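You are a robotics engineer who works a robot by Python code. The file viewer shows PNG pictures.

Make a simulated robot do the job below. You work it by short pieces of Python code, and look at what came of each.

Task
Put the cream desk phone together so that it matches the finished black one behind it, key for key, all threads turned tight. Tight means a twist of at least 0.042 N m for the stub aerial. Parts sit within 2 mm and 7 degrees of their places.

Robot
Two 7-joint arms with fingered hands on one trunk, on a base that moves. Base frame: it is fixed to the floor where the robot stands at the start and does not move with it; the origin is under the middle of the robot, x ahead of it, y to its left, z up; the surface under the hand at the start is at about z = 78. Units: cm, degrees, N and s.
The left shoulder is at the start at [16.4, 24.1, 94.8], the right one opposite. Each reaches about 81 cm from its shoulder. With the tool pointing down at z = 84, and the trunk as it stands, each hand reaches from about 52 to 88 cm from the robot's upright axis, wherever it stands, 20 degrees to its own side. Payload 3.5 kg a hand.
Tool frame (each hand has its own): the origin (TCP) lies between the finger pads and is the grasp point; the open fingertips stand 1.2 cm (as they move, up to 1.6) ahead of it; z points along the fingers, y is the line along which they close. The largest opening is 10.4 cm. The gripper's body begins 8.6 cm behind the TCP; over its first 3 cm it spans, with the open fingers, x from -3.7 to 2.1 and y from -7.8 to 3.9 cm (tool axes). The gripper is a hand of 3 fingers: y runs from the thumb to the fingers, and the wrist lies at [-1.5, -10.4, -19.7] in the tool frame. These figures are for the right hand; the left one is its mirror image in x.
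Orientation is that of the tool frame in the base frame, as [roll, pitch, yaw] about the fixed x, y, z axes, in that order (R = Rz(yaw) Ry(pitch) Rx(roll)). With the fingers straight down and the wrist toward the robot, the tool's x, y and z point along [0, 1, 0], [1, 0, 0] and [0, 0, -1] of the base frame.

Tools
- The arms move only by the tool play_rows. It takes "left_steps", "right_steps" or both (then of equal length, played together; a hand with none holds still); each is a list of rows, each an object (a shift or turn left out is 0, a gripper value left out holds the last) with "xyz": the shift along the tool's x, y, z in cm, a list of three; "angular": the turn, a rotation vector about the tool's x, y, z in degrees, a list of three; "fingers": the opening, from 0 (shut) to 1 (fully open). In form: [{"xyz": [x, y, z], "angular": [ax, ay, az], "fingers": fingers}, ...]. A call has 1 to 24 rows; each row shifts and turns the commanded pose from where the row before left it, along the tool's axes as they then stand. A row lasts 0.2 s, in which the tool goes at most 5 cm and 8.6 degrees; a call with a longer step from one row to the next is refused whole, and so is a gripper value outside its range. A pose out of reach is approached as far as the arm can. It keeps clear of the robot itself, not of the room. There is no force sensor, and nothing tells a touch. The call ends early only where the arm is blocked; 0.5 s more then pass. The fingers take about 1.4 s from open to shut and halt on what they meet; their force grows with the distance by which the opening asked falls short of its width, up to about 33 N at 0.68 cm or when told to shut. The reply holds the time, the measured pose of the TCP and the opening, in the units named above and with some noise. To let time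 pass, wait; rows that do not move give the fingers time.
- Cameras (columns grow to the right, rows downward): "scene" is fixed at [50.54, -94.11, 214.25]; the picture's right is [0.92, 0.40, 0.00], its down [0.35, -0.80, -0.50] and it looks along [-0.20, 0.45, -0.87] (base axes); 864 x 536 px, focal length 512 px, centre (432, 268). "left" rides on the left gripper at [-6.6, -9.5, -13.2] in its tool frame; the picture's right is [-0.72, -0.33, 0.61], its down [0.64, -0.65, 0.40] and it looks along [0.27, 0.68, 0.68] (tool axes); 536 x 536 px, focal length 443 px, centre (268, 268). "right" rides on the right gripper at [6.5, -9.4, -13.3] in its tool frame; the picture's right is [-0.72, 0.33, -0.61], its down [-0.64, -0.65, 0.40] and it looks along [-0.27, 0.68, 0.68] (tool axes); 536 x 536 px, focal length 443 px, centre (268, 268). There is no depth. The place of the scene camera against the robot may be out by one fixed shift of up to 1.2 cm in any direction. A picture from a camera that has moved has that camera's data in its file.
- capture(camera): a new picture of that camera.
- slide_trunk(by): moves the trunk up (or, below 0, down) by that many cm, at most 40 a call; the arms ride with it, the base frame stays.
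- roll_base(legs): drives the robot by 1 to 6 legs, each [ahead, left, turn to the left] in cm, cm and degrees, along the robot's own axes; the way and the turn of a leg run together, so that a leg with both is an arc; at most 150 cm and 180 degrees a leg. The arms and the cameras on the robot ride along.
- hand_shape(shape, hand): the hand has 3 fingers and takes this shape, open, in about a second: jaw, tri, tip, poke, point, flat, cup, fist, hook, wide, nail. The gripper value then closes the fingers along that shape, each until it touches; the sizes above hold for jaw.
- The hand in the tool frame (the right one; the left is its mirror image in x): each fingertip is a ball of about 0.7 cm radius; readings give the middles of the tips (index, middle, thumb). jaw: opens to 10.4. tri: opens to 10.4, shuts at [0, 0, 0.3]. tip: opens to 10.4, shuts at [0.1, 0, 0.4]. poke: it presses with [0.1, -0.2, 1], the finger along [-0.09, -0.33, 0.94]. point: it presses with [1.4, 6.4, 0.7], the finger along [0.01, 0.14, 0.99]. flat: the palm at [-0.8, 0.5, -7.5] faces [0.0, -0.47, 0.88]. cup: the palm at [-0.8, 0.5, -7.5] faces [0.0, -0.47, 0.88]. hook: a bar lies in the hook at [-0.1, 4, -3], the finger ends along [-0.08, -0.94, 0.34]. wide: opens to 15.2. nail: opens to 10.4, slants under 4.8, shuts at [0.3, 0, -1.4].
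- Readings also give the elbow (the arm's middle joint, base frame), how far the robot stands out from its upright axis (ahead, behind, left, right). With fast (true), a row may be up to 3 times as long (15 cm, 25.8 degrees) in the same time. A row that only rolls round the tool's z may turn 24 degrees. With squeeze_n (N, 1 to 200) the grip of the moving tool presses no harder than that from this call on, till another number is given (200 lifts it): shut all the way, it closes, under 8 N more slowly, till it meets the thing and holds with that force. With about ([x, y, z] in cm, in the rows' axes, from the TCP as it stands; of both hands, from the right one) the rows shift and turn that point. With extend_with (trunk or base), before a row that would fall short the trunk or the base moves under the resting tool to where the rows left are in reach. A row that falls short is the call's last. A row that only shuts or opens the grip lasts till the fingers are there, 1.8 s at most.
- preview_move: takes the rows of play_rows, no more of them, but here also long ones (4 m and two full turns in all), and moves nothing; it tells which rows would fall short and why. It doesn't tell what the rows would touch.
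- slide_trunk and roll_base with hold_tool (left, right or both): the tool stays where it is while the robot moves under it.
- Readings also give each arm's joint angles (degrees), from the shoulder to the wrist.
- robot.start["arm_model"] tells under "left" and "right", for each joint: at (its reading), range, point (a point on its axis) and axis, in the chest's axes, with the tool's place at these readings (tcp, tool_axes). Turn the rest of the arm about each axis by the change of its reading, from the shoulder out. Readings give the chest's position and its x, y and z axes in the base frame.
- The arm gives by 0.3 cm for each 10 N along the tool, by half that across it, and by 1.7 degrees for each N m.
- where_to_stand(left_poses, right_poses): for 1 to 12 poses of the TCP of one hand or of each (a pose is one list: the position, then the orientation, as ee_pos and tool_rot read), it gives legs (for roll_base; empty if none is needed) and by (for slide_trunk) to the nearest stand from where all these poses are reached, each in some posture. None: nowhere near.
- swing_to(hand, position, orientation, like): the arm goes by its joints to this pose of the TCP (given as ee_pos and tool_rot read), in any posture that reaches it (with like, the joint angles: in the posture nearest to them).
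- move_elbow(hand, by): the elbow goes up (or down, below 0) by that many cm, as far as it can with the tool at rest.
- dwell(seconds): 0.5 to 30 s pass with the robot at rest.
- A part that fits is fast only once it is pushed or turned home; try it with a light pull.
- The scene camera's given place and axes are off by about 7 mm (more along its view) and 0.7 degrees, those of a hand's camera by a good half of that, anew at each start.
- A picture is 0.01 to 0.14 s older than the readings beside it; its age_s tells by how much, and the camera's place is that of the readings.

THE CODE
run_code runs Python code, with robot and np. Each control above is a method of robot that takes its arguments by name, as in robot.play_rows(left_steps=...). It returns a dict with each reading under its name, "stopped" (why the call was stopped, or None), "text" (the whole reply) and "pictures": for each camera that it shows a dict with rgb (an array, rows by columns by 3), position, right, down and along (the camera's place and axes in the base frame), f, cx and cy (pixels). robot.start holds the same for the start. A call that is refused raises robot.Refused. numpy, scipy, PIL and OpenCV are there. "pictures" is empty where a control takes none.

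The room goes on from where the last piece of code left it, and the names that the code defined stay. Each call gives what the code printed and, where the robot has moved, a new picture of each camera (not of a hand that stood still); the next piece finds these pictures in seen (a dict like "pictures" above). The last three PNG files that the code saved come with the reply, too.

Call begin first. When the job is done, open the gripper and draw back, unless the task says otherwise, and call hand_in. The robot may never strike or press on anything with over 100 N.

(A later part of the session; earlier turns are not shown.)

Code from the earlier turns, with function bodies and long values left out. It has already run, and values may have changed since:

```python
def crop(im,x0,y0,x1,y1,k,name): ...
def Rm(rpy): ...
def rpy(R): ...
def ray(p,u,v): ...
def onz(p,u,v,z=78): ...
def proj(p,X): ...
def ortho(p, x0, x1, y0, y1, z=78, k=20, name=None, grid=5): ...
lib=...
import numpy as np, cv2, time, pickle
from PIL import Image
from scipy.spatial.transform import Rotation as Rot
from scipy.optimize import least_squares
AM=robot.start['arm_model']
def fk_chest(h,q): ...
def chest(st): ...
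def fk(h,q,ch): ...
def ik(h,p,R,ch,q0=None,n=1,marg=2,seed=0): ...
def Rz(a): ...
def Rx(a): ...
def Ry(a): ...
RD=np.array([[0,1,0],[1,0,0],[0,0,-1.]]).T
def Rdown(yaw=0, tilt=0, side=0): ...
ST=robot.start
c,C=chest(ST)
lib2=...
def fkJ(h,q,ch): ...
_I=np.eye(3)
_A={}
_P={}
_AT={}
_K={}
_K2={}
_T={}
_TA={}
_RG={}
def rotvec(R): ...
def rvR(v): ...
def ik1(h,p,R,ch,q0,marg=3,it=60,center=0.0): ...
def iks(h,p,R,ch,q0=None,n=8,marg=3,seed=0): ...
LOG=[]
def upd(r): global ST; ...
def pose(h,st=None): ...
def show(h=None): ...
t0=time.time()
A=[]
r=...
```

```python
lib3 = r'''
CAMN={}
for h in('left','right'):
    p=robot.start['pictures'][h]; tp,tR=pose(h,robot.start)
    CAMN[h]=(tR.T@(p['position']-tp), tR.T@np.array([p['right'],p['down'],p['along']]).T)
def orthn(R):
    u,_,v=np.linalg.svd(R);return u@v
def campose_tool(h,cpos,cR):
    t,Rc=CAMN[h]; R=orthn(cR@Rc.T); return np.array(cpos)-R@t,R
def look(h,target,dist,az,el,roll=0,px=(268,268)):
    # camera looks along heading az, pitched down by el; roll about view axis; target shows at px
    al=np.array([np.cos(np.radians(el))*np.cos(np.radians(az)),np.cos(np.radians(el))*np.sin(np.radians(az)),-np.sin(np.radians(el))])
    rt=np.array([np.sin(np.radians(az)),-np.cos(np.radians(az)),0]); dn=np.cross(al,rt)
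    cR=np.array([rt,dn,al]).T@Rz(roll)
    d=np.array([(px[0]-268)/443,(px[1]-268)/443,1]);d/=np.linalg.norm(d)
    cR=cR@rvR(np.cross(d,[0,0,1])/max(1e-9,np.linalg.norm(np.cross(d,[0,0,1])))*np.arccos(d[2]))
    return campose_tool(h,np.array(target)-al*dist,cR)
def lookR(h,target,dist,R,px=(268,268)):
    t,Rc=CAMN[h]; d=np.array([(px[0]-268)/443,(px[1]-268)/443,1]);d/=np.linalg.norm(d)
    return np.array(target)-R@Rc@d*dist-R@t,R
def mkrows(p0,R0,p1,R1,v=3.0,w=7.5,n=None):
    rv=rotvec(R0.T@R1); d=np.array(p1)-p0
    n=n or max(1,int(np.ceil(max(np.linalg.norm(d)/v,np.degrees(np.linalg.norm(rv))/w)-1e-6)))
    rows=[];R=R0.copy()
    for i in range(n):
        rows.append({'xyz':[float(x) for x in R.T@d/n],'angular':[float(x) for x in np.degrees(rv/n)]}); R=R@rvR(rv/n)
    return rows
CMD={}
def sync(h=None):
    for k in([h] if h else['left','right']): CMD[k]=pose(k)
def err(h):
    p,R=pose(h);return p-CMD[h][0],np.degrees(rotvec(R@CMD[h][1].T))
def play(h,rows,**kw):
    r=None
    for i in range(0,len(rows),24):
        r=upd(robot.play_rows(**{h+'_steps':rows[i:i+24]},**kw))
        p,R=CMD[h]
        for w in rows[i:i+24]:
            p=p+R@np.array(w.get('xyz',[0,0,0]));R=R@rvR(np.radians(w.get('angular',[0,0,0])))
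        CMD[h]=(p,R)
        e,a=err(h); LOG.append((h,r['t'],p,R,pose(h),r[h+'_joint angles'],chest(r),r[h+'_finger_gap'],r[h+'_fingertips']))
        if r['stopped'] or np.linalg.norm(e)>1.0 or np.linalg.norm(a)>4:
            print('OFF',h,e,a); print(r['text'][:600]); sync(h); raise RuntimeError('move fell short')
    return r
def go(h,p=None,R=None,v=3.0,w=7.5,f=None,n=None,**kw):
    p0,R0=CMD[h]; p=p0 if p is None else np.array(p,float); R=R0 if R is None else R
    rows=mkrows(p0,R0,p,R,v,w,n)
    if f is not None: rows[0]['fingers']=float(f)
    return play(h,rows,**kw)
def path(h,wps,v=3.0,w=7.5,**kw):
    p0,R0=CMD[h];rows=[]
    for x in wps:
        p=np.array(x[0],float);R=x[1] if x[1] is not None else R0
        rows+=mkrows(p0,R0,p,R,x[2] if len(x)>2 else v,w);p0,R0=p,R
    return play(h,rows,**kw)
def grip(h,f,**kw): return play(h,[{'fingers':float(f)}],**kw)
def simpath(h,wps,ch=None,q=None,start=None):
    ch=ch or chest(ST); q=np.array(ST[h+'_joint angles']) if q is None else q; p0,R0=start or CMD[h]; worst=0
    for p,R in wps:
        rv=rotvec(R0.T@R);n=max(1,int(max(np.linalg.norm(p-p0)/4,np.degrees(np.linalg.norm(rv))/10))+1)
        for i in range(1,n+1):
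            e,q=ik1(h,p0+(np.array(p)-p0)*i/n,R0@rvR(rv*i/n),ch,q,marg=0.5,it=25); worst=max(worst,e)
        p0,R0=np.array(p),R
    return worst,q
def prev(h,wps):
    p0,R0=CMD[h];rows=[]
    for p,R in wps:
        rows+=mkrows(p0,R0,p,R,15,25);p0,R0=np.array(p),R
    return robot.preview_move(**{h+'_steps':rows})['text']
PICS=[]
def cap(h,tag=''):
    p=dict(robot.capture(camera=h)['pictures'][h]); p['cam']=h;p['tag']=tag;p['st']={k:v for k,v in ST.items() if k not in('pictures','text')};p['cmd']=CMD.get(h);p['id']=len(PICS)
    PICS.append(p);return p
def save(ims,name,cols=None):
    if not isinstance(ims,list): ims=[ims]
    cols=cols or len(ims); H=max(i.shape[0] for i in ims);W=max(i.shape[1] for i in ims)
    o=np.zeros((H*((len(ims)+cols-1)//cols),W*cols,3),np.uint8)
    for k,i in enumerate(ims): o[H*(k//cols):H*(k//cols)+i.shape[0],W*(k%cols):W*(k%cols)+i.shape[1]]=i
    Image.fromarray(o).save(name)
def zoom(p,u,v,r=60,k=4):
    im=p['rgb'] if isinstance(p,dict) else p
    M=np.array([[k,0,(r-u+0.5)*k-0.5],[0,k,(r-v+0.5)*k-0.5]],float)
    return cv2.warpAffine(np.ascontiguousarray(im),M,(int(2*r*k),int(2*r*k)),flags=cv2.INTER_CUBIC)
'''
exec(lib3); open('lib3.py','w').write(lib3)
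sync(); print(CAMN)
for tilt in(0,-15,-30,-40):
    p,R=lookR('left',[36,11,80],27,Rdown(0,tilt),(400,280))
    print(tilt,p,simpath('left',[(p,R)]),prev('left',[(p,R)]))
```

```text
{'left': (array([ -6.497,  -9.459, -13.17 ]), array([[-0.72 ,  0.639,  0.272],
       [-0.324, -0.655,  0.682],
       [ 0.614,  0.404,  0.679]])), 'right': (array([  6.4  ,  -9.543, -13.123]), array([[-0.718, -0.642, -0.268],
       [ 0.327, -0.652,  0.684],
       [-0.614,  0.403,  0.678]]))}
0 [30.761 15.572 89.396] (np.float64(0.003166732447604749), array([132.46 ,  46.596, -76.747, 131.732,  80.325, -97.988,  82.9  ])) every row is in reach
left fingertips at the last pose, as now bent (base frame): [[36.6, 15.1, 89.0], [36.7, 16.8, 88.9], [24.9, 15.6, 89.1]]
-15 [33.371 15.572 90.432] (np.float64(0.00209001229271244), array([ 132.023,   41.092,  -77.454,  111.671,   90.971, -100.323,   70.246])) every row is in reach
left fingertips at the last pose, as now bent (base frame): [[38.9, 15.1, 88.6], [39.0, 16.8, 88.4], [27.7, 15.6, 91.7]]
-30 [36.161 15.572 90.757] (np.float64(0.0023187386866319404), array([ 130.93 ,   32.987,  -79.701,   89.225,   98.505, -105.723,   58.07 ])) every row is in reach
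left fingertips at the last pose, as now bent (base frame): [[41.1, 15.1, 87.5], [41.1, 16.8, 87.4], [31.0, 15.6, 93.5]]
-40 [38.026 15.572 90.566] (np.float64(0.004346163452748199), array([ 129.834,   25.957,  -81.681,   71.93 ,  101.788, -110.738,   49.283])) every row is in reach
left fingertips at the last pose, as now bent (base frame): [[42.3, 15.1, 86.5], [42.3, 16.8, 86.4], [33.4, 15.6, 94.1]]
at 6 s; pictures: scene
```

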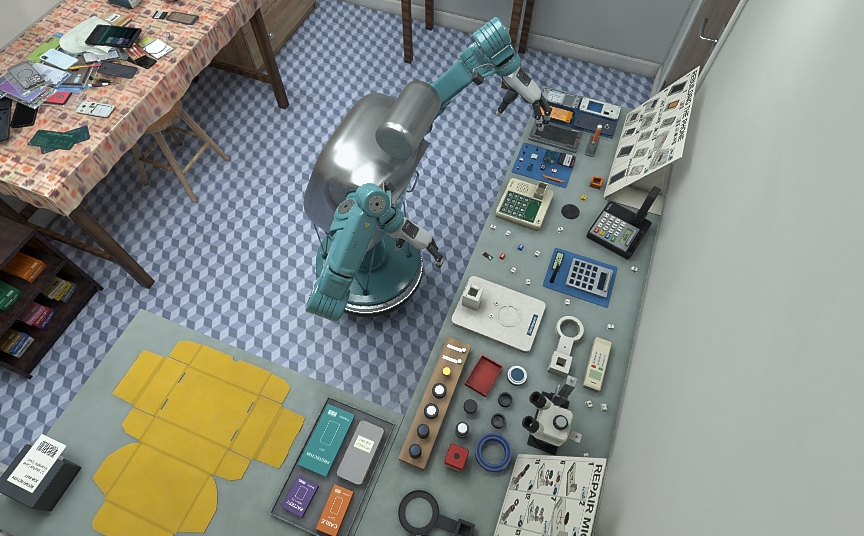

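```python
ims=[]
for (yaw,tilt,d,px) in ((0,-30,30,(410,270)),(0,0,28,(400,280)),(-35,-20,28,(420,300))):
    p,R=lookR('left',[36,10.5,80],d,Rdown(yaw,tilt),px)
    go('left',p,R); P=cap('left','phone'); ims.append(P['rgb'])
    tp,tR=pose('left'); cp,cR=CMD['left']
    print(p,err('left'),tR.T@(P['position']-tp),cR.T@(P['position']-cp)); show('left')
save(ims[:2],'a.png')
```

```text
[35.892 15.747 93.789] (array([ 0.098,  0.183, -0.139]), array([-0.2, -0.2,  0.1])) [ -6.394  -9.614 -13.183] [ -6.157  -9.507 -13.102]
left [35.99, 15.93, 93.65] [-150.2, 0.2, 90.1] gap 10.38 q [141.1, 32.9, -88.5, 86.1, 106.2, -103.0, 55.3] elb [20.04, 38.2, 106.63]
[30.216 15.001 90.232] (array([ 0.034,  0.169, -0.042]), array([ 0. , -0.3,  0.1])) [ -6.493  -9.582 -13.21 ] [ -6.341  -9.606 -13.118]
left [30.25, 15.17, 90.19] [179.7, 0.0, 90.1] gap 10.38 q [144.0, 46.7, -88.1, 132.1, 84.2, -90.8, 85.4] elb [15.52, 44.35, 106.45]
[38.386 14.479 91.926] (array([-0.056,  0.041, -0.006]), array([-0.057, -0.082,  0.4  ])) [ -6.528  -9.533 -13.331] [ -6.557  -9.576 -13.301]
left [38.33, 14.52, 91.92] [-160.1, 0.0, 55.4] gap 10.38 q [137.4, 34.0, -86.7, 88.9, 103.0, -90.7, 22.5] elb [20.72, 38.83, 105.32]
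at 12 s; pictures: scene, left, a.png
```

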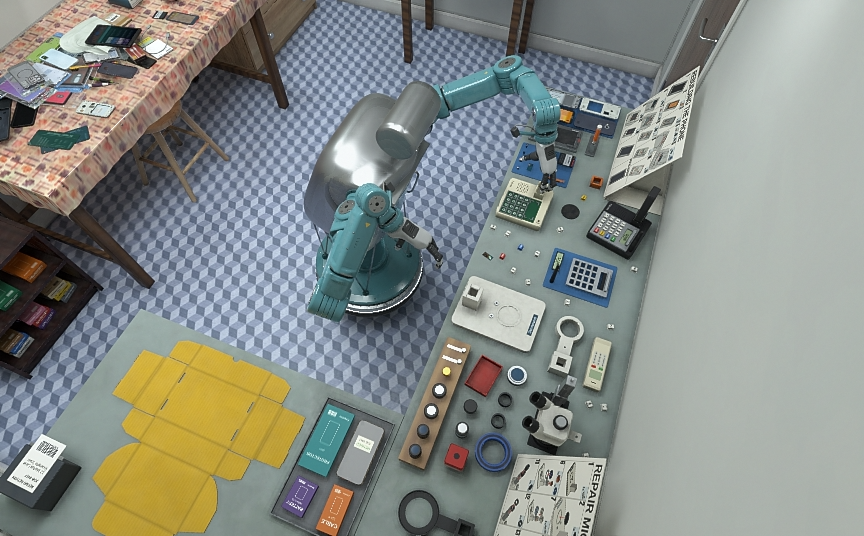

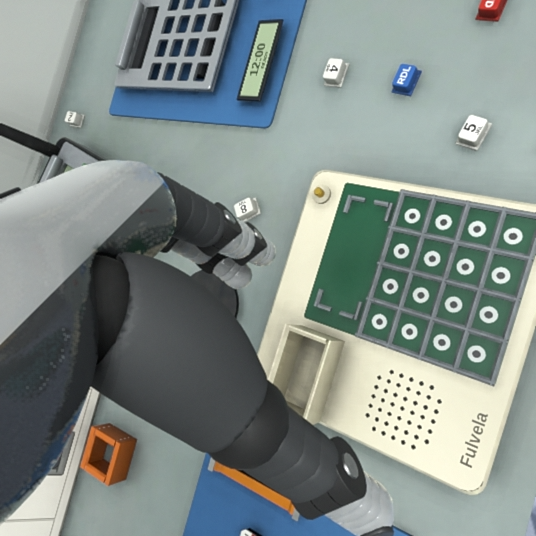

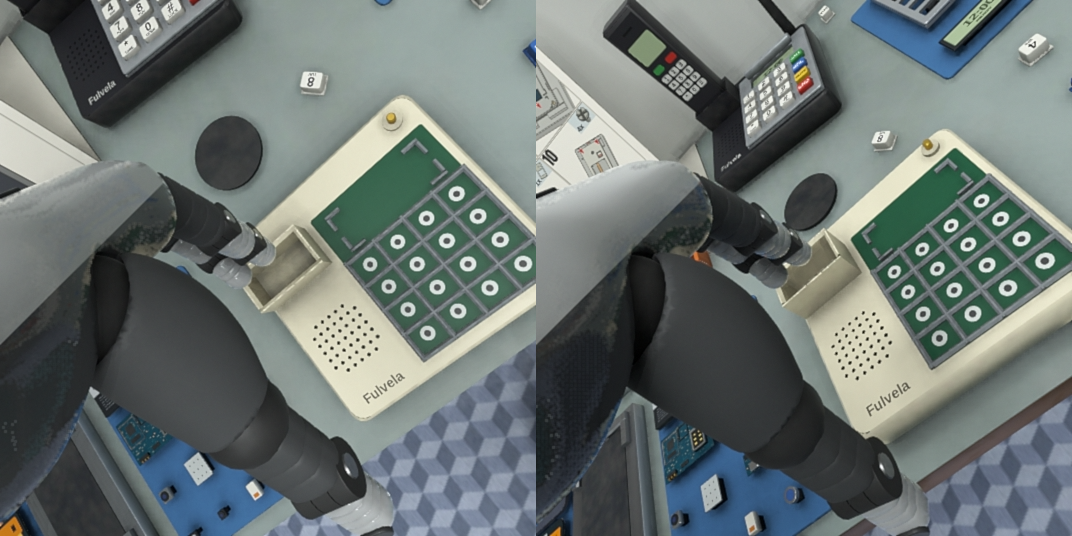

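```python
lib4=r'''
def find_dots(p):
    im=p['rgb'].astype(np.float32); g=im.mean(2)
    mn=im.min(2)
    bw=(mn>150).astype(np.uint8)
    cs,hi=cv2.findContours(bw,cv2.RETR_CCOMP,cv2.CHAIN_APPROX_NONE); out=[]
    for i,c in enumerate(cs):
        if hi[0][i][3]!=-1 or hi[0][i][2]==-1 or len(c)<12: continue
        a=cv2.contourArea(c)
        if a<30 or a>2500: continue
        (x,y),(w,h),an=cv2.fitEllipse(c)
        if abs(a/(np.pi*w*h/4)-1)>0.06: continue
        m=np.zeros(bw.shape,np.uint8);cv2.drawContours(m,[c],-1,1,-1)
        m1=cv2.dilate(m,np.ones((5,5),np.uint8)); m2=cv2.dilate(m,np.ones((7,7),np.uint8))
        ring=im[(m2>0)&(m1==0)]
        gr=(ring[:,1]-ring[:,0])
        if np.median(gr)<15: continue
        if x<w or y<w or x>536-w*.7 or y>536-w*.7: continue
        # dark centre centroid
        me=cv2.erode(m,np.ones((3,3),np.uint8),iterations=max(1,int(min(w,h)/7)))
        top=np.percentile(g[m>0],75); wgt=np.clip(top-g-15,0,None)*me
        yy,xx=np.nonzero(me); ww=wgt[yy,xx]
        if ww.sum()<=0: continue
        cx=(xx*ww).sum()/ww.sum();cy=(yy*ww).sum()/ww.sum()
        if np.hypot(cx-x,cy-y)>2: continue
        out.append((cx+.5,cy+.5,x+.5,y+.5,max(w,h)))
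    return np.array(out)
def tri(obs):
    A=np.zeros((3,3));b=np.zeros(3)
    for p,u,v in obs:
        o,d=ray(p,u,v);M=np.eye(3)-np.outer(d,d);A+=M;b+=M@o
    X=np.linalg.solve(A,b)
    return X,[float(np.linalg.norm(proj(p,X)-(u,v)).round(1)) for p,u,v in obs]
'''
exec(lib4); open('lib4.py','w').write(lib4)
print(tri([(PICS[0],456,194),(PICS[1],981-536,200),(PICS[2],412,215)]))
print(tri([(PICS[0],428,333),(PICS[1],939-536,338),(PICS[2],476,353)]))
for (yaw,tilt,side,d,px) in ((-60,-10,0,30,(400,220)),(-20,-35,15,26,(400,200)),(25,-25,0,28,(400,220)),(40,0,-15,32,(380,150)),(0,-10,20,38,(300,90)),(0,-20,0,25,(400,250)),(-10,10,0,30,(420,350))):
    p,R=lookR('left',[35,10,80.5],d,Rdown(yaw,tilt,side),px)
    w,q=simpath('left',[(p,R)]); 
    low=min((p+R@np.array(t))[2] for t in ST['left_fingertips'])-0.7
    print(p,round(w,2),round(low,1))
    if w>0.1 or low<86 or p[0]>50: continue
    go('left',p,R); P=cap('left','phone'); print(err('left'),len(find_dots(P)))
```

```text
(array([37.686,  5.703, 81.123]), [1.7, 1.2, 2.7])
(array([32.257, 12.33 , 81.144]), [1.8, 1.2, 3.4])
[37.219 19.841 92.18 ] 0.0 90.0
(array([ 0.141,  0.139, -0.08 ]), array([-0. , -0. ,  0.1])) 16
[35.605 15.693 91.548] 0.0 87.1
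(array([ 0.145,  0.177, -0.088]), array([ 0.432, -0.168,  0.151])) 16
[28.8   14.633 91.758] 0.0 88.1
(array([-0.05 , -0.113, -0.048]), array([ 0.042, -0.091,  0.1  ])) 16
[17.437  9.423 86.545] 1.9 85.1
[13.892 15.081 93.188] 0.01 90.9
OFF left [ 2.638 -0.101 -0.428] [-3.851  1.764  5.554]
t: 18.5
left_ee_pos: [16.53, 14.98, 92.76]
left_tool_rot: [-167.6, -15.8, 91.4]
left_finger_gap: 10.38
left_shape: jaw
left_fingertips: [[-0.66, 5.78, 0.38], [1.06, 5.96, 0.44], [-0.04, -5.93, 0.13]]
left_joint angles: [162.5, 33.2, -86.1, 134.8, 118.8, -102.5, 96.5]
left_elbow: [13.55, 38.47, 115.06]
left hand out of reach, approached as far as the arm can: row 6 (row 6: the arm would meet the robot's body; short by 2.5 cm and 7.0 degrees)
right_ee_pos: [19.36, -31.4, 100.69]
right_tool_rot: [180.0, -0.1, 90.1]
right_finger_gap: 10.36
right_shape: jaw
right_fingertips: [[0.6, 5.75, 0.34], [-1
Traceback (most recent call last):
  File "code8", line 45, in <module>
    go('left',p,R); P=cap('left','phone'); print(err('left'),len(find_dots(P)))
    ~~^^^^^^^^^^^^
RuntimeError: move fell short
at 19 s; pictures: scene, left
```

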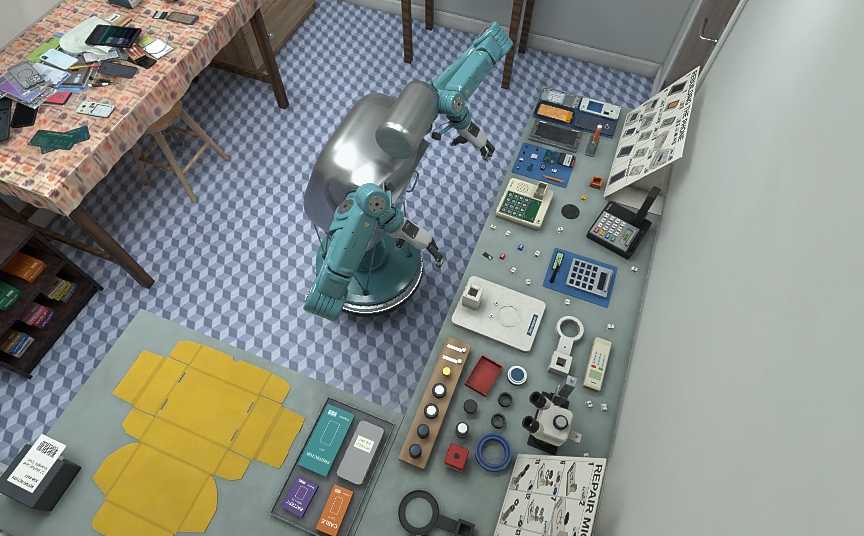

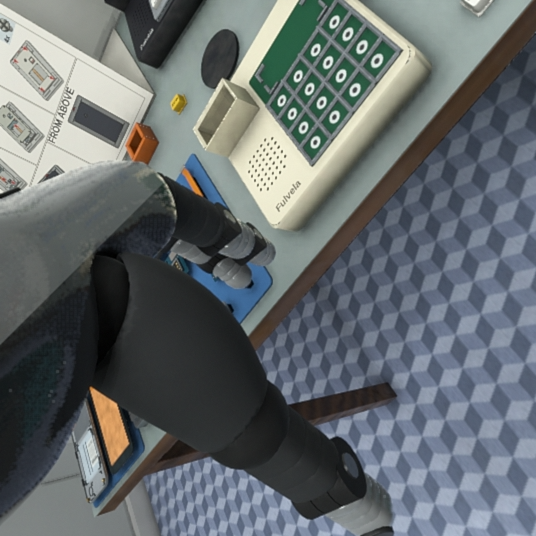

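```python
def ok(h,wps):
    t=prev(h,wps); return t.startswith('every row is in reach'),t
cap('left','phone')
def survey(h,specs,tgt=[35,10,80.5],lowz=86.5,tag='phone'):
    out=[]
    for (yaw,tilt,side,d,px) in specs:
        p,R=lookR(h,tgt,d,Rdown(yaw,tilt,side),px)
        low=min((p+R@np.array(t))[2] for t in ST[h+'_fingertips'])-0.7
        o,t=ok(h,[(p,R)])
        if not o or low<lowz: print('skip',p,round(low,1),t[:100]); continue
        go(h,p,R); P=cap(h,tag); out.append(P); print(P['id'],p,err(h),len(find_dots(P)))
    return out
survey('left',((0,-20,0,27,(400,250)),(-10,10,0,30,(420,350)),(-20,-25,0,40,(440,400)),(-30,-30,-10,38,(330,100))))
go('left',[32,30,100],Rdown(-30,0))
go('right',[28,-8,98],Rdown(10,-10))
survey('right',((0,-30,0,31,(130,270)),(0,0,0,29,(136,280)),(35,-20,0,28,(116,300)),(60,-10,0,30,(136,220)),(20,-35,-15,27,(136,200)),(-20,-25,0,28,(136,220)),(10,10,0,30,(116,350)),(20,-25,0,40,(96,400)),(30,-30,10,38,(206,100)),(80,-15,0,28,(120,280))))
```

```text
7 [31.973 15.691 90.839] (array([ 0.067, -0.041,  0.001]), array([-0.1,  0.2,  0.2])) 16
8 [30.054 13.416 93.52 ] (array([-0.004, -0.146,  0.09 ]), array([-0.162,  0.232, -0.1  ])) 16
9 [ 41.544   7.56  103.825] (array([-0.064,  0.11 ,  0.005]), array([-0.085,  0.35 , -0.101])) 16
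10 [26.748 26.685 97.157] (array([-0.088,  0.095, -0.137]), array([-0.171, -0.009,  0.074])) 17
11 [34.747  5.01  95.269] (array([-0.217, -0.08 , -0.219]), array([-0.3  ,  0.4  ,  0.099])) 16
12 [28.733  5.596 91.605] (array([ 0.157,  0.084, -0.015]), array([ 0.2, -0. , -0.2])) 16
13 [37.423  6.091 92.441] (array([ 0.067,  0.199, -0.071]), array([ 0.139, -0.024,  0.2  ])) 16
14 [37.25   0.232 92.204] (array([0.13 , 0.198, 0.006]), array([-0.187, -0.123, -0.   ])) 16
15 [35.52   4.471 92.512] (array([ 0.11 ,  0.119, -0.032]), array([ 0.147, -0.185, -0.087])) 16
16 [29.311  4.83  91.761] (array([ 0.169,  0.14 , -0.011]), array([ 0.248, -0.197, -0.1  ])) 16
17 [30.087  6.635 93.566] (array([ 0.183,  0.225, -0.036]), array([-0. , -0. ,  0.1])) 16
skip [ 41.568  12.5   103.845] 100.3 right hand would fall short: row 2 (row 2: joint 2 at its end (1 is at the shoulder); short by 4.1 c
18 [26.853 -6.697 97.134] (array([ 0.227,  0.057, -0.024]), array([ 0.394, -0.014,  0.111])) 16
19 [39.699  6.812 92.115] (array([ 0.101,  0.058, -0.115]), array([0.017, 0.098, 0.   ])) 16
at 47 s; pictures: scene, right, left
```

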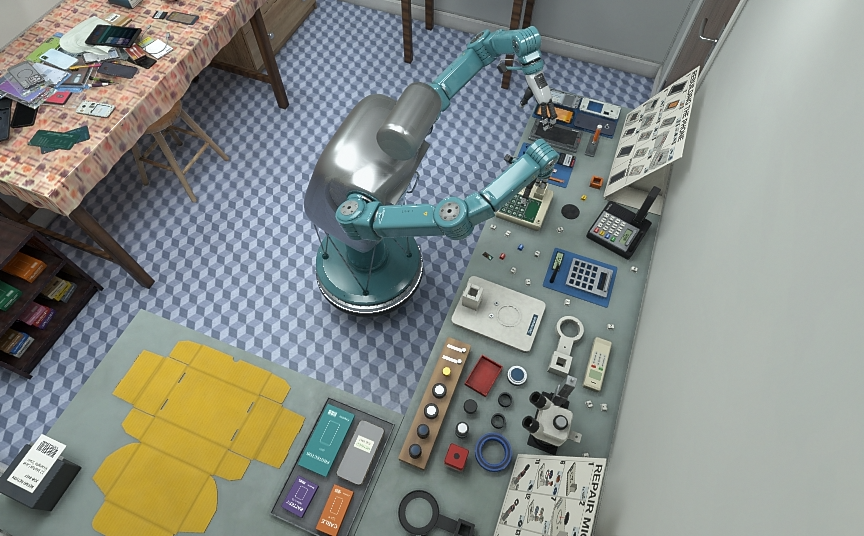

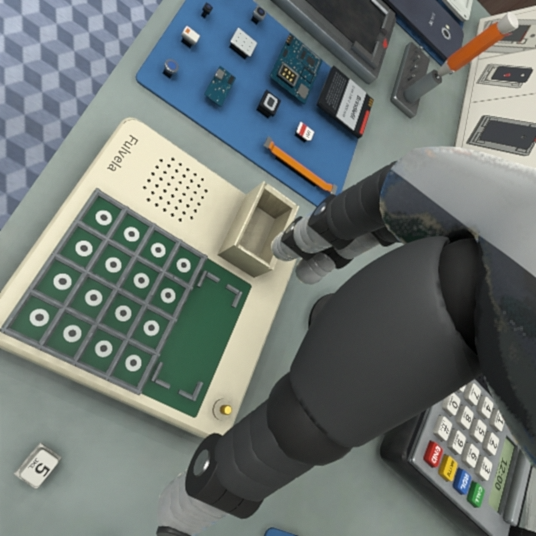

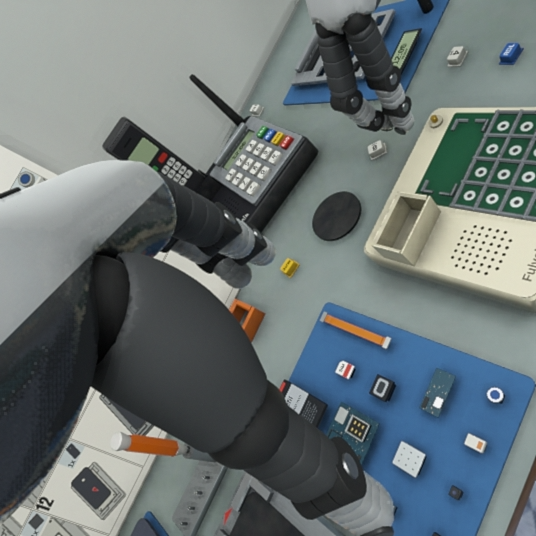

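```python
def grid(g):
    # g: x,y,z centre, yaw, pitch_row, pitch_col, tiltx, tilty ; row 0 far, col 0 left
    L=np.array([[(1.5-r)*g[4],(1.5-c)*g[5],0] for r in range(4) for c in range(4)])
    return g[:3]+L@(Rz(g[3])@Rx(g[6])@Ry(g[7])).T
g0=np.array([34.97,9.02,81.13,0,1.85,2.2,0,0])
OBS=[]
for P in PICS:
    D=find_dots(P); uv=proj(P,grid(g0))
    if len(D)==0: continue
    # robust offset
    best=None
    for du in range(-16,17,2):
        for dv in range(-16,17,2):
            d=np.linalg.norm(uv[:,None]+[du,dv]-D[None,:,:2],axis=2); c=np.minimum(d.min(1),8).sum()
            if best is None or c<best[0]: best=(c,d,du,dv)
    d=best[1]; idx=[i for i in range(16) if d[i].min()<7]
    OBS.append((P,np.array(idx),np.array([D[d[i].argmin(),:2] for i in idx]))); print(P['id'],len(idx),best[2:],end='; ')
def basepose(P,src):
    h=P['cam']
    if src=='cam': return np.array(P['position']),orthn(np.array([P['right'],P['down'],P['along']]).T)
    tp,tR=pose(h,P['st']) if src=='tcp' else P['cmd']
    return tp+tR@CAMN[h][0],tR@orthn(CAMN[h][1])
def pr(c,R,X,f=443,k1=0):
    Y=(X-c)@R; x=Y[:,:2]/Y[:,2:]; return 268+f*x*(1+k1*(x**2).sum(1,keepdims=True))
def fit(src,perview,intr=True):
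    def f(x):
        G=grid(x[:8]);res=[]
        for k,(P,idx,uv) in enumerate(OBS):
            m=x[8:16] if P['cam']=='left' else x[16:24]
            c,R=basepose(P,src); c=c+R@m[:3];R=R@rvR(np.radians(m[3:6]))
            if perview: e=x[24+6*k:30+6*k]; c=c+e[:3];R=rvR(np.radians(e[3:]))@R; res.append(e/[.07,.07,.07,.1,.1,.1]*0.15)
            res.append((pr(c,R,G[idx],443+m[6]*intr,m[7]*intr)-uv).ravel())
        return np.concatenate(res)
    x0=np.r_[g0,np.zeros(16+6*len(OBS)*perview)]
    r=least_squares(f,x0); print('\n',src,perview,'rms',np.sqrt((r.fun**2).mean())); print(r.x[:8],'\n',r.x[8:16],'\n',r.x[16:24])
    if perview: print(r.x[24:].reshape(-1,6).std(0))
    return r
for src in('cam','tcp','cmd'): fit(src,0)
rr=fit('cam',1)
```

```text
0 16 (0, -2); 1 16 (0, 0); 2 16 (2, 4); 3 16 (4, 6); 4 16 (0, 4); 5 16 (4, -4); 6 16 (2, 2); 7 16 (4, -2); 8 16 (4, 0); 9 16 (2, -2); 10 16 (2, 2); 11 16 (-2, -12); 12 16 (-2, -12); 13 16 (4, -12); 14 16 (6, -10); 15 16 (0, -14); 16 16 (-6, -12); 17 16 (-2, -10); 18 16 (0, -10); 19 16 (8, -8); 
 cam 0 rms 0.8982786242447444
[35.327  9.397 81.091 -0.571  1.843  2.235  0.183  0.075] 
 [-0.397 -0.255 -0.029 -0.536 -0.526  0.425 -0.208 -0.021] 
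 [ 0.011  0.537 -0.103  0.32   0.017  0.62   4.572  0.003]

 tcp 0 rms 0.749841424711496
[35.485  9.345 81.064 -0.207  1.856  2.254 -0.07  -0.204] 
 [-0.623 -0.066 -0.997  0.117 -0.2    0.27   9.089  0.005] 
 [ 0.538  0.281 -0.682  0.378 -0.648 -0.019 12.654  0.002]

 cmd 0 rms 1.385835821193167
[35.31   9.287 80.844 -0.504  1.866  2.263 -0.406  0.794] 
 [-0.595 -0.043  0.002 -0.123  0.226  0.114 -0.617 -0.024] 
 [ -0.374  -0.825   2.533  -2.048   1.061  -0.359 -42.271  -0.043]

 cam 1 rms 0.05270565848873676
[35.349  9.374 81.151 -0.468  1.84   2.235 -0.017 -0.126] 
 [-0.556 -0.104 -0.259 -0.208 -0.291  0.296  0.848  0.001] 
 [0.087 0.326 0.063 0.017 0.002 0.182 1.077 0.   ]
[0.032 0.047 0.066 0.036 0.042 0.042]
at 47 s; pictures: none, as the robot has not moved
```

```python
g=rr.x[:8].copy(); G=grid(g)
def pnp(P,X,uv,c=None,R=None):
    if c is None: c,R=basepose(P,'cam')
    r=least_squares(lambda e:(pr(c+e[:3],rvR(e[3:]/30)@R,X)-uv).ravel(),np.zeros(6))
    return c+r.x[:3],rvR(r.x[3:]/30)@R,np.sqrt((r.fun**2).mean())
TR=[pnp(P,G[idx],uv) for P,idx,uv in OBS]
print([round(t[2],3) for t in TR])
def toolsrc(P,src):
    h=P['cam']
    if src=='cam': c,R=basepose(P,'cam'); return campose_tool(h,c,R)
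    if src=='tcp': return pose(h,P['st'])
    if src=='cmd': return P['cmd']
    if src=='fk': return fk(h,P['st'][h+'_joint angles'],chest(P['st']))[:2]
RES={}
for src in('cam','tcp','cmd','fk'):
    def f(x):
        res=[]
        Rw=rvR(np.radians(x[3:6]))
        for (P,idx,uv),(c,R,_) in zip(OBS,TR):
            h=P['cam'];m=x[6:12] if h=='left' else x[12:18]
            # true tool pose from true camera
            cw=g[:3]+x[:3]+Rw@(c-g[:3]);Rcw=Rw@R
            Rt=Rcw@(orthn(CAMN[h][1])@rvR(np.radians(m[3:]))).T; pt=cw-Rt@(CAMN[h][0]+m[:3])
            tp,tR=toolsrc(P,src)
            res.append(np.r_[tp-pt,np.degrees(rotvec(tR@Rt.T))*0.5])
        return np.concatenate(res)
    r=least_squares(f,np.zeros(18)); RES[src]=r.fun.reshape(-1,6)*[1,1,1,2,2,2]
    print(src,r.x[:6],r.x[6:12],r.x[12:],'\n  std',RES[src].std(0))
print(np.hstack([RES['cam'][:,:3],RES['tcp'][:,:3],RES['cmd'][:,:3],RES['fk'][:,:3]]).round(2))
```

```text
[np.float64(0.044), np.float64(0.042), np.float64(0.033), np.float64(0.044), np.float64(0.035), np.float64(0.042), np.float64(0.04), np.float64(0.044), np.float64(0.049), np.float64(0.032), np.float64(0.033), np.float64(0.045), np.float64(0.029), np.float64(0.04), np.float64(0.043), np.float64(0.041), np.float64(0.04), np.float64(0.044), np.float64(0.03), np.float64(0.043)]
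cam [-0.001 -0.003  0.037 -0.025 -0.033  0.03 ] [ 0.274  0.099 -0.543 -0.212 -0.298  0.261] [-0.305 -0.09   0.123 -0.006 -0.017  0.135] 
  std [0.046 0.064 0.076 0.077 0.155 0.048]
tcp [ 0.109 -0.004 -0.011 -0.007  0.042  0.195] [ 0.229  0.157 -0.613 -0.165 -0.18   0.27 ] [-0.249  0.094 -0.017  0.018 -0.1    0.098] 
  std [0.052 0.052 0.053 0.068 0.162 0.078]
cmd [ 0.022 -0.085 -0.084 -0.033  0.111  0.09 ] [ 0.234  0.162 -0.51  -0.162 -0.086  0.25 ] [-0.238  0.186  0.081 -0.032 -0.168  0.186] 
  std [0.075 0.089 0.067 0.177 0.217 0.119]
fk [ 0.094 -0.011  0.002  0.016  0.016  0.153] [ 0.237  0.119 -0.6   -0.153 -0.2    0.279] [-0.244  0.093  0.012  0.053 -0.074  0.161] 
  std [0.066 0.047 0.072 0.078 0.131 0.058]
[[-0.04  0.05  0.01  0.04 -0.07  0.   -0.06 -0.2   0.12  0.05  0.05 -0.02]
 [ 0.04  0.09 -0.04  0.07  0.07 -0.    0.1  -0.05 -0.01 -0.04 -0.04  0.02]
 [ 0.   -0.    0.01 -0.04 -0.08 -0.07  0.04 -0.03 -0.09 -0.01  0.02 -0.1 ]
 [ 0.03 -0.01 -0.04  0.07  0.11 -0.04 -0.05  0.06  0.   -0.05  0.03  0.08]
 [ 0.01  0.06  0.07  0.07  0.08  0.07 -0.08  0.02  0.14 -0.05  0.02  0.14]
 [ 0.02 -0.07 -0.02  0.04 -0.04 -0.05  0.11  0.1  -0.04 -0.01  0.05 -0.02]
 [-0.02 -0.    0.07 -0.05  0.03 -0.06 -0.02  0.08 -0.12 -0.09  0.09 -0.11]
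 [ 0.05 -0.12 -0.06  0.02 -0.08  0.   -0.03  0.01 -0.04 -0.07  0.03 -0.13]
 [-0.11 -0.01 -0.11 -0.1  -0.02  0.1  -0.02  0.17 -0.04  0.06 -0.07  0.04]
 [ 0.1  -0.04  0.06  0.04  0.03  0.05  0.11  0.    0.01  0.15 -0.1   0.1 ]
 [ 0.04 -0.04  0.   -0.04 -0.01 -0.01  0.02 -0.05  0.1   0.   -0.05  0.03]
 [-0.05  0.03  0.07 -0.1  -0.01 -0.08  0.2   0.16  0.08 -0.07  0.01  0.06]
 [ 0.01 -0.01  0.05  0.02 -0.01 -0.04  0.02 -0.01 -0.08 -0.03 -0.02 -0.01]
 [ 0.01 -0.03  0.08 -0.02  0.01  0.    0.   -0.07  0.01  0.05 -0.06 -0.02]
 [-0.    0.12  0.02 -0.   -0.    0.07 -0.04 -0.07  0.01  0.08  0.02 -0.08]
 [-0.06  0.04  0.08  0.01  0.    0.   -0.02 -0.05 -0.03 -0.07  0.06 -0.07]
 [-0.01 -0.02 -0.2  -0.02 -0.04  0.05 -0.08 -0.1  -0.02  0.12  0.03 -0.01]
 [ 0.03 -0.13 -0.14 -0.02  0.04  0.05 -0.04 -0.08  0.05 -0.03 -0.03  0.06]
 [-0.05  0.01  0.05  0.08 -0.04  0.03 -0.06  0.   -0.02  0.03 -0.03  0.06]
 [-0.01  0.09  0.04 -0.06  0.03 -0.09 -0.09  0.1  -0.03 -0.03 -0.01 -0.01]]
at 47 s; pictures: none, as the robot has not moved
```

```python
# joint calibration using fused tool pose
def fused(h,st,P=None):
    L=[pose(h,st),fk(h,st[h+'_joint angles'],chest(st))[:2]];w=[1.2,0.8]
    if P is not None:
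        c,R=basepose(P,'cam');L.append(campose_tool(h,c,R));w.append(0.9)
    L=[(p-OFF[h][k][0]@R.T,R@rvR(-OFF[h][k][1])) for k,(p,R) in enumerate(L)]
    w=np.array(w)/sum(w)
    return sum(a*l[0] for a,l in zip(w,L)),orthn(sum(a*l[1] for a,l in zip(w,L)))
OFF={}
for h in('left','right'):
    OFF[h]=[(np.zeros(3),np.zeros(3))]
    for src in('fk','cam'):
        d=[];a=[]
        for P in PICS:
            if P['cam']!=h: continue
            tp,tR=toolsrc(P,'tcp');p,R=toolsrc(P,src);d.append(tR.T@(p-tp));a.append(rotvec(tR.T@R))
        OFF[h].append((np.mean(d,0),np.mean(a,0)))
print(OFF)
FU=[fused(P['cam'],P['st'],P) for P,_,_ in OBS]
def f(x):
    G=grid(np.r_[x[:6],0,0]);res=[]
    for k,(P,idx,uv) in enumerate(OBS):
        h=P['cam'];m=x[6:12] if h=='left' else x[12:18]; e=x[18+6*k:24+6*k]
        tp,tR=FU[k];tp=tp+e[:3];tR=rvR(np.radians(e[3:]))@tR
        c=tp+tR@(CAMN[h][0]+m[:3]);R=tR@orthn(CAMN[h][1])@rvR(np.radians(m[3:]))
        res.append(e/[.035,.035,.035,.06,.06,.06]); res.append((pr(c,R,G[idx])-uv).ravel()/0.08)
    return np.concatenate(res)
r=least_squares(f,np.r_[g[:6],np.zeros(12+6*len(OBS))]); x=r.x
sd=np.sqrt(np.diag(np.linalg.inv(r.jac.T@r.jac)))
print(x[:6],x[6:12],x[12:18],'\nsd',sd[:18],'\n',x[18:].reshape(-1,6).std(0))
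g=np.r_[x[:6],0,0];G=grid(g)
CAM={h:(CAMN[h][0]+m[:3],orthn(CAMN[h][1])@rvR(np.radians(m[3:]))) for h,m in(('left',x[6:12]),('right',x[12:18]))}
def setcam(P,c,R):
    P.setdefault('raw',{k:P[k] for k in('position','right','down','along')})
    P['position']=c;P['right'],P['down'],P['along']=R.T;P['f']=443.;P['cx']=P['cy']=268.
    h=P['cam'];Rt=R@CAM[h][1].T;P['tool']=(c-Rt@CAM[h][0],Rt)
def camof(P): return np.array(P['position']),np.array([P['right'],P['down'],P['along']]).T
for k,(P,idx,uv) in enumerate(OBS):
    c,R,_=pnp(P,G[idx],uv); setcam(P,c,R)
def cap(h,tag=''):
    p=dict(robot.capture(camera=h)['pictures'][h]); p['cam']=h;p['tag']=tag;p['st']={k:v for k,v in ST.items() if k not in('pictures','text')};p['cmd']=CMD.get(h);p['id']=len(PICS)
    tp,tR=fused(h,p['st'],p); setcam(p,tp+tR@CAM[h][0],tR@CAM[h][1]); p['fused']=(tp,tR)
    PICS.append(p);return p
save([ortho(PICS[i],29,46,2,20,g[2],40,grid=1*0) for i in(15,1)],'a.png')
```

```text
{'left': [(array([0., 0., 0.]), array([0., 0., 0.])), (array([-0.021,  0.017, -0.018]), array([-0.,  0.,  0.])), (array([-0.086, -0.048, -0.061]), array([-0.001, -0.001,  0.004]))], 'right': [(array([0., 0., 0.]), array([0., 0., 0.])), (array([-0.008, -0.034, -0.025]), array([ 0.001, -0.   ,  0.   ])), (array([ 0.137,  0.063, -0.137]), array([-0.   ,  0.001,  0.002]))]}
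[35.42   9.372 81.082 -0.363  1.846  2.243] [ 0.229  0.082 -0.638 -0.139 -0.174  0.349] [-0.224  0.013 -0.032 -0.001 -0.085  0.191] 
sd [0.017 0.019 0.034 0.062 0.002 0.003 0.03  0.031 0.041 0.048 0.04  0.055 0.03  0.031 0.041 0.05  0.045 0.057] 
 [0.027 0.031 0.035 0.014 0.029 0.043]
at 47 s; pictures: a.png
```

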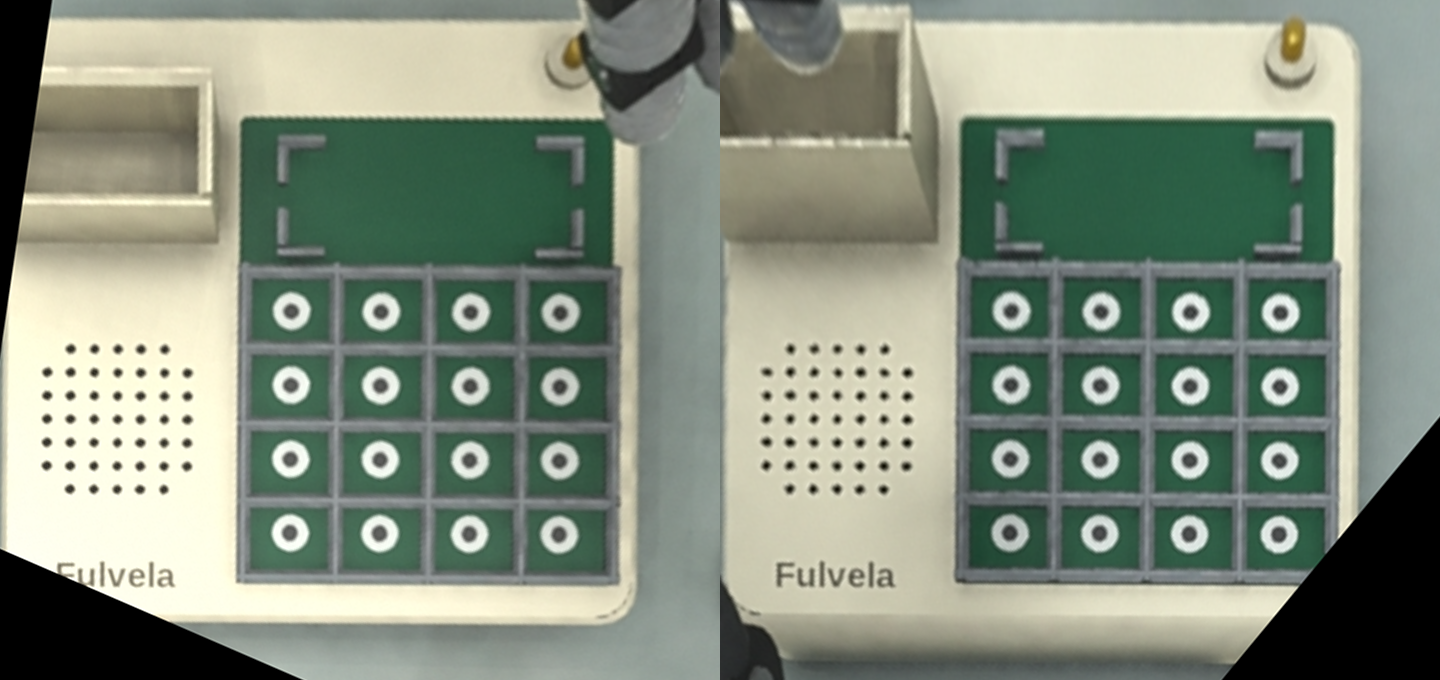

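```python
go('right',[38,-5,93],Rdown(0,0))
p,R=lookR('left',[38,-5,94],21,Rdown(-90,30),(430,230)); print(p,ok('left',[(p,R)]))
go('left',p,R)
ims=[]
for shp in('tip','nail'):
    upd(robot.hand_shape(shape=shp,hand='right'))
    for f_ in(0.45,0.25,0.12):
        grip('right',f_); print(shp,f_,ST['right_finger_gap'],ST['right_fingertips'])
        if f_ in (0.25,0.12):
            a=cap('left',shp);b=cap('right',shp)
            u,v=proj(a,b['tool'][0]); ims+= [zoom(a,u,v-30,90,2.5),zoom(b,260,345,90,2.5)]
save(ims,'a.png',4)
```

```text
[45.409 -0.681 96.012] (True, 'every row is in reach\nleft fingertips at the last pose, as now bent (base frame): [[44.9, -5.9, 98.6], [46.6, -6.0, 98.6], [45.5, 4.3, 92.8]]')
tip 0.45 4.42 [[0.03, 3.03, 0.39], [-0.93, -0.4, -4.73], [0.08, -3.16, 0.28]]
tip 0.25 2.38 [[-0.01, 2.04, 0.41], [-0.92, -0.37, -4.69], [0.05, -2.08, 0.27]]
tip 0.12 1.1 [[0.09, 1.13, 0.37], [-0.89, -0.4, -4.77], [0.05, -1.36, 0.3]]
nail 0.45 4.48 [[0.15, 2.93, -1.39], [-0.92, -0.36, -4.7], [0.06, -3.11, -1.39]]
nail 0.25 2.4 [[0.32, 1.75, -1.49], [-0.92, -0.36, -4.84], [0.2, -1.77, -1.64]]
nail 0.12 1.21 [[0.45, 1.22, -1.39], [-0.86, -0.45, -4.72], [0.34, -1.34, -1.64]]
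at 63 s; pictures: scene, right, left, a.png
```

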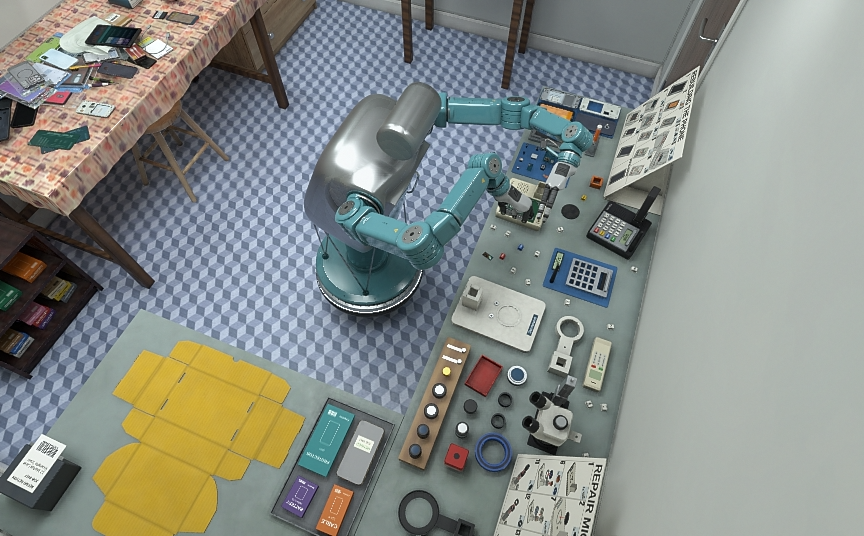

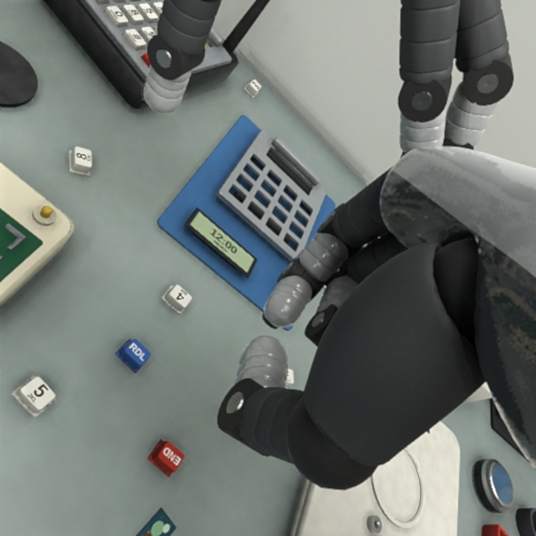

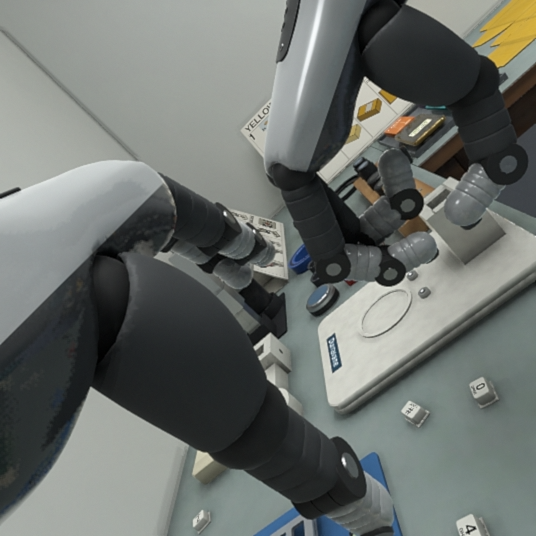

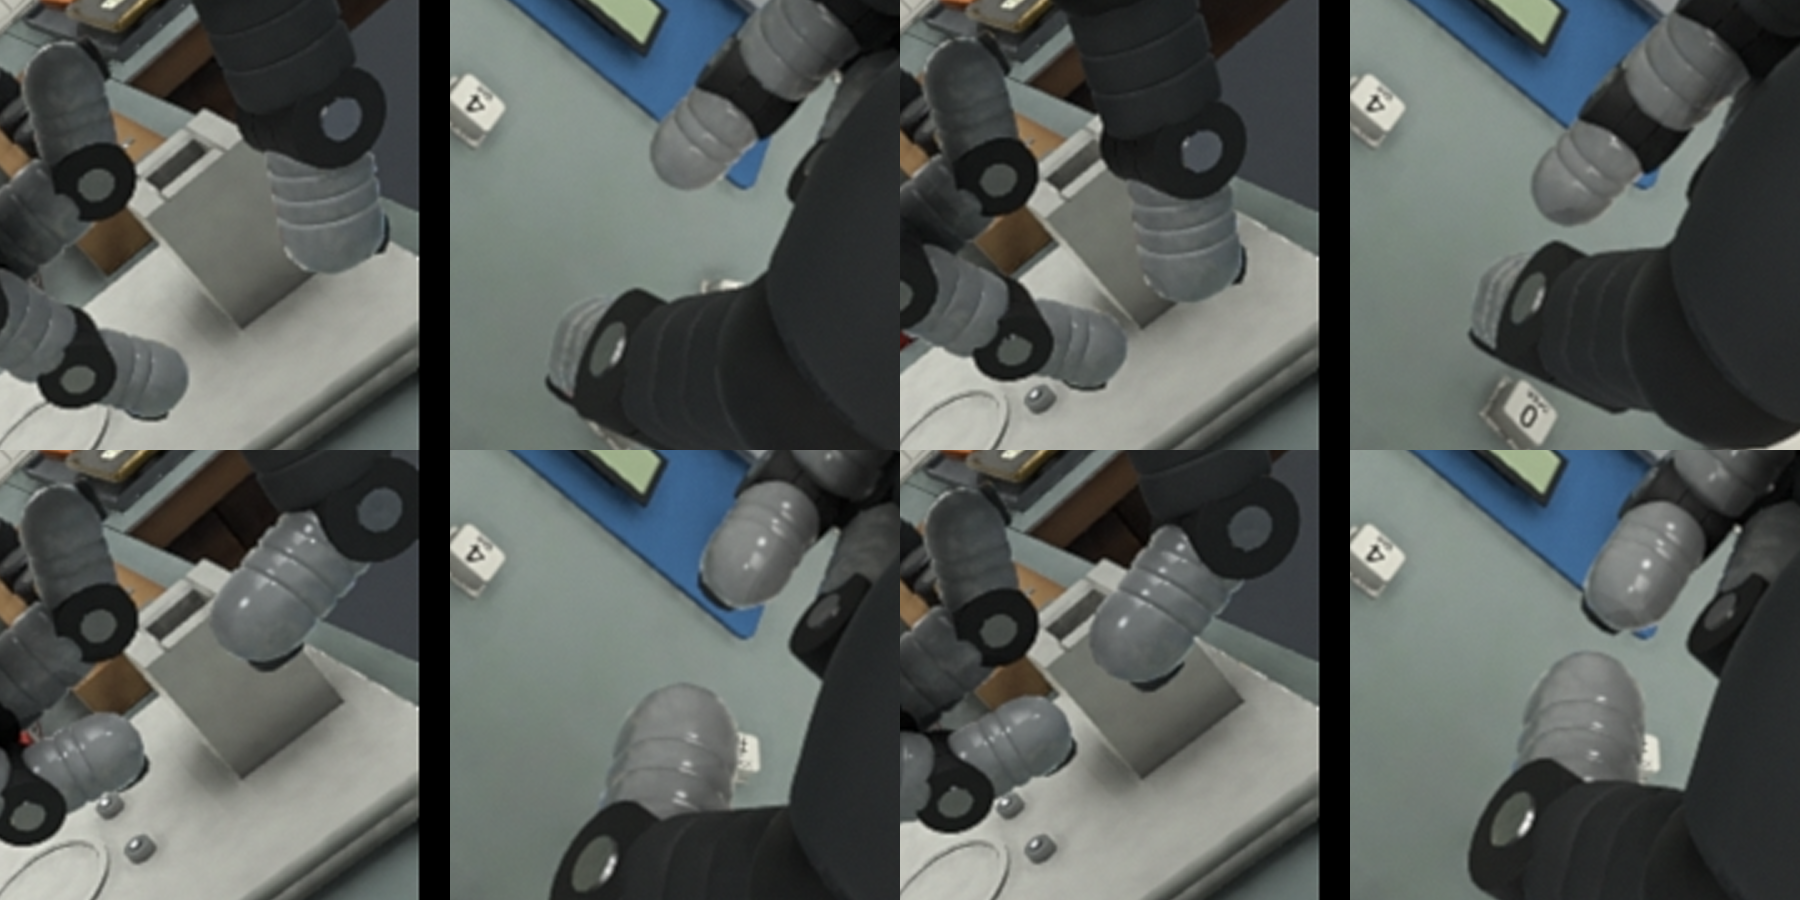

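```python
path('left',[([45.4,12,100],None),([34,30,100],Rdown(-20,0))])
ims=[];KV=[]
for (yaw,tilt,side,d,px) in ((0,-25,0,22,(130,280)),(0,20,0,21,(110,330)),(60,0,0,22,(120,300)),(-30,0,0,22,(120,300))):
    p,R=lookR('right',[36.3,-1.9,78.5],d,Rdown(yaw,tilt,side),px)
    low=min((p+R@np.array(t))[2] for t in ST['right_fingertips'])-0.7
    o,t=ok('right',[(p,R)]); print(p,low,o)
    if o and low>83.5:
        go('right',p,R);P=cap('right','key5');KV.append(P);ims.append(zoom(P,*px,45,7)); print(P['id'])
save(ims,'a.png',2)
```

```text
[36.47  -6.995 84.338] 84.35271680975332 True
28
[34.583 -6.296 83.811] 83.98085041876809 True
29
[39.77  -5.571 84.372] 85.07196714912642 True
30
[32.629 -5.37  84.372] 85.07196714912642 True
31
at 75 s; pictures: scene, right, left, a.png
```

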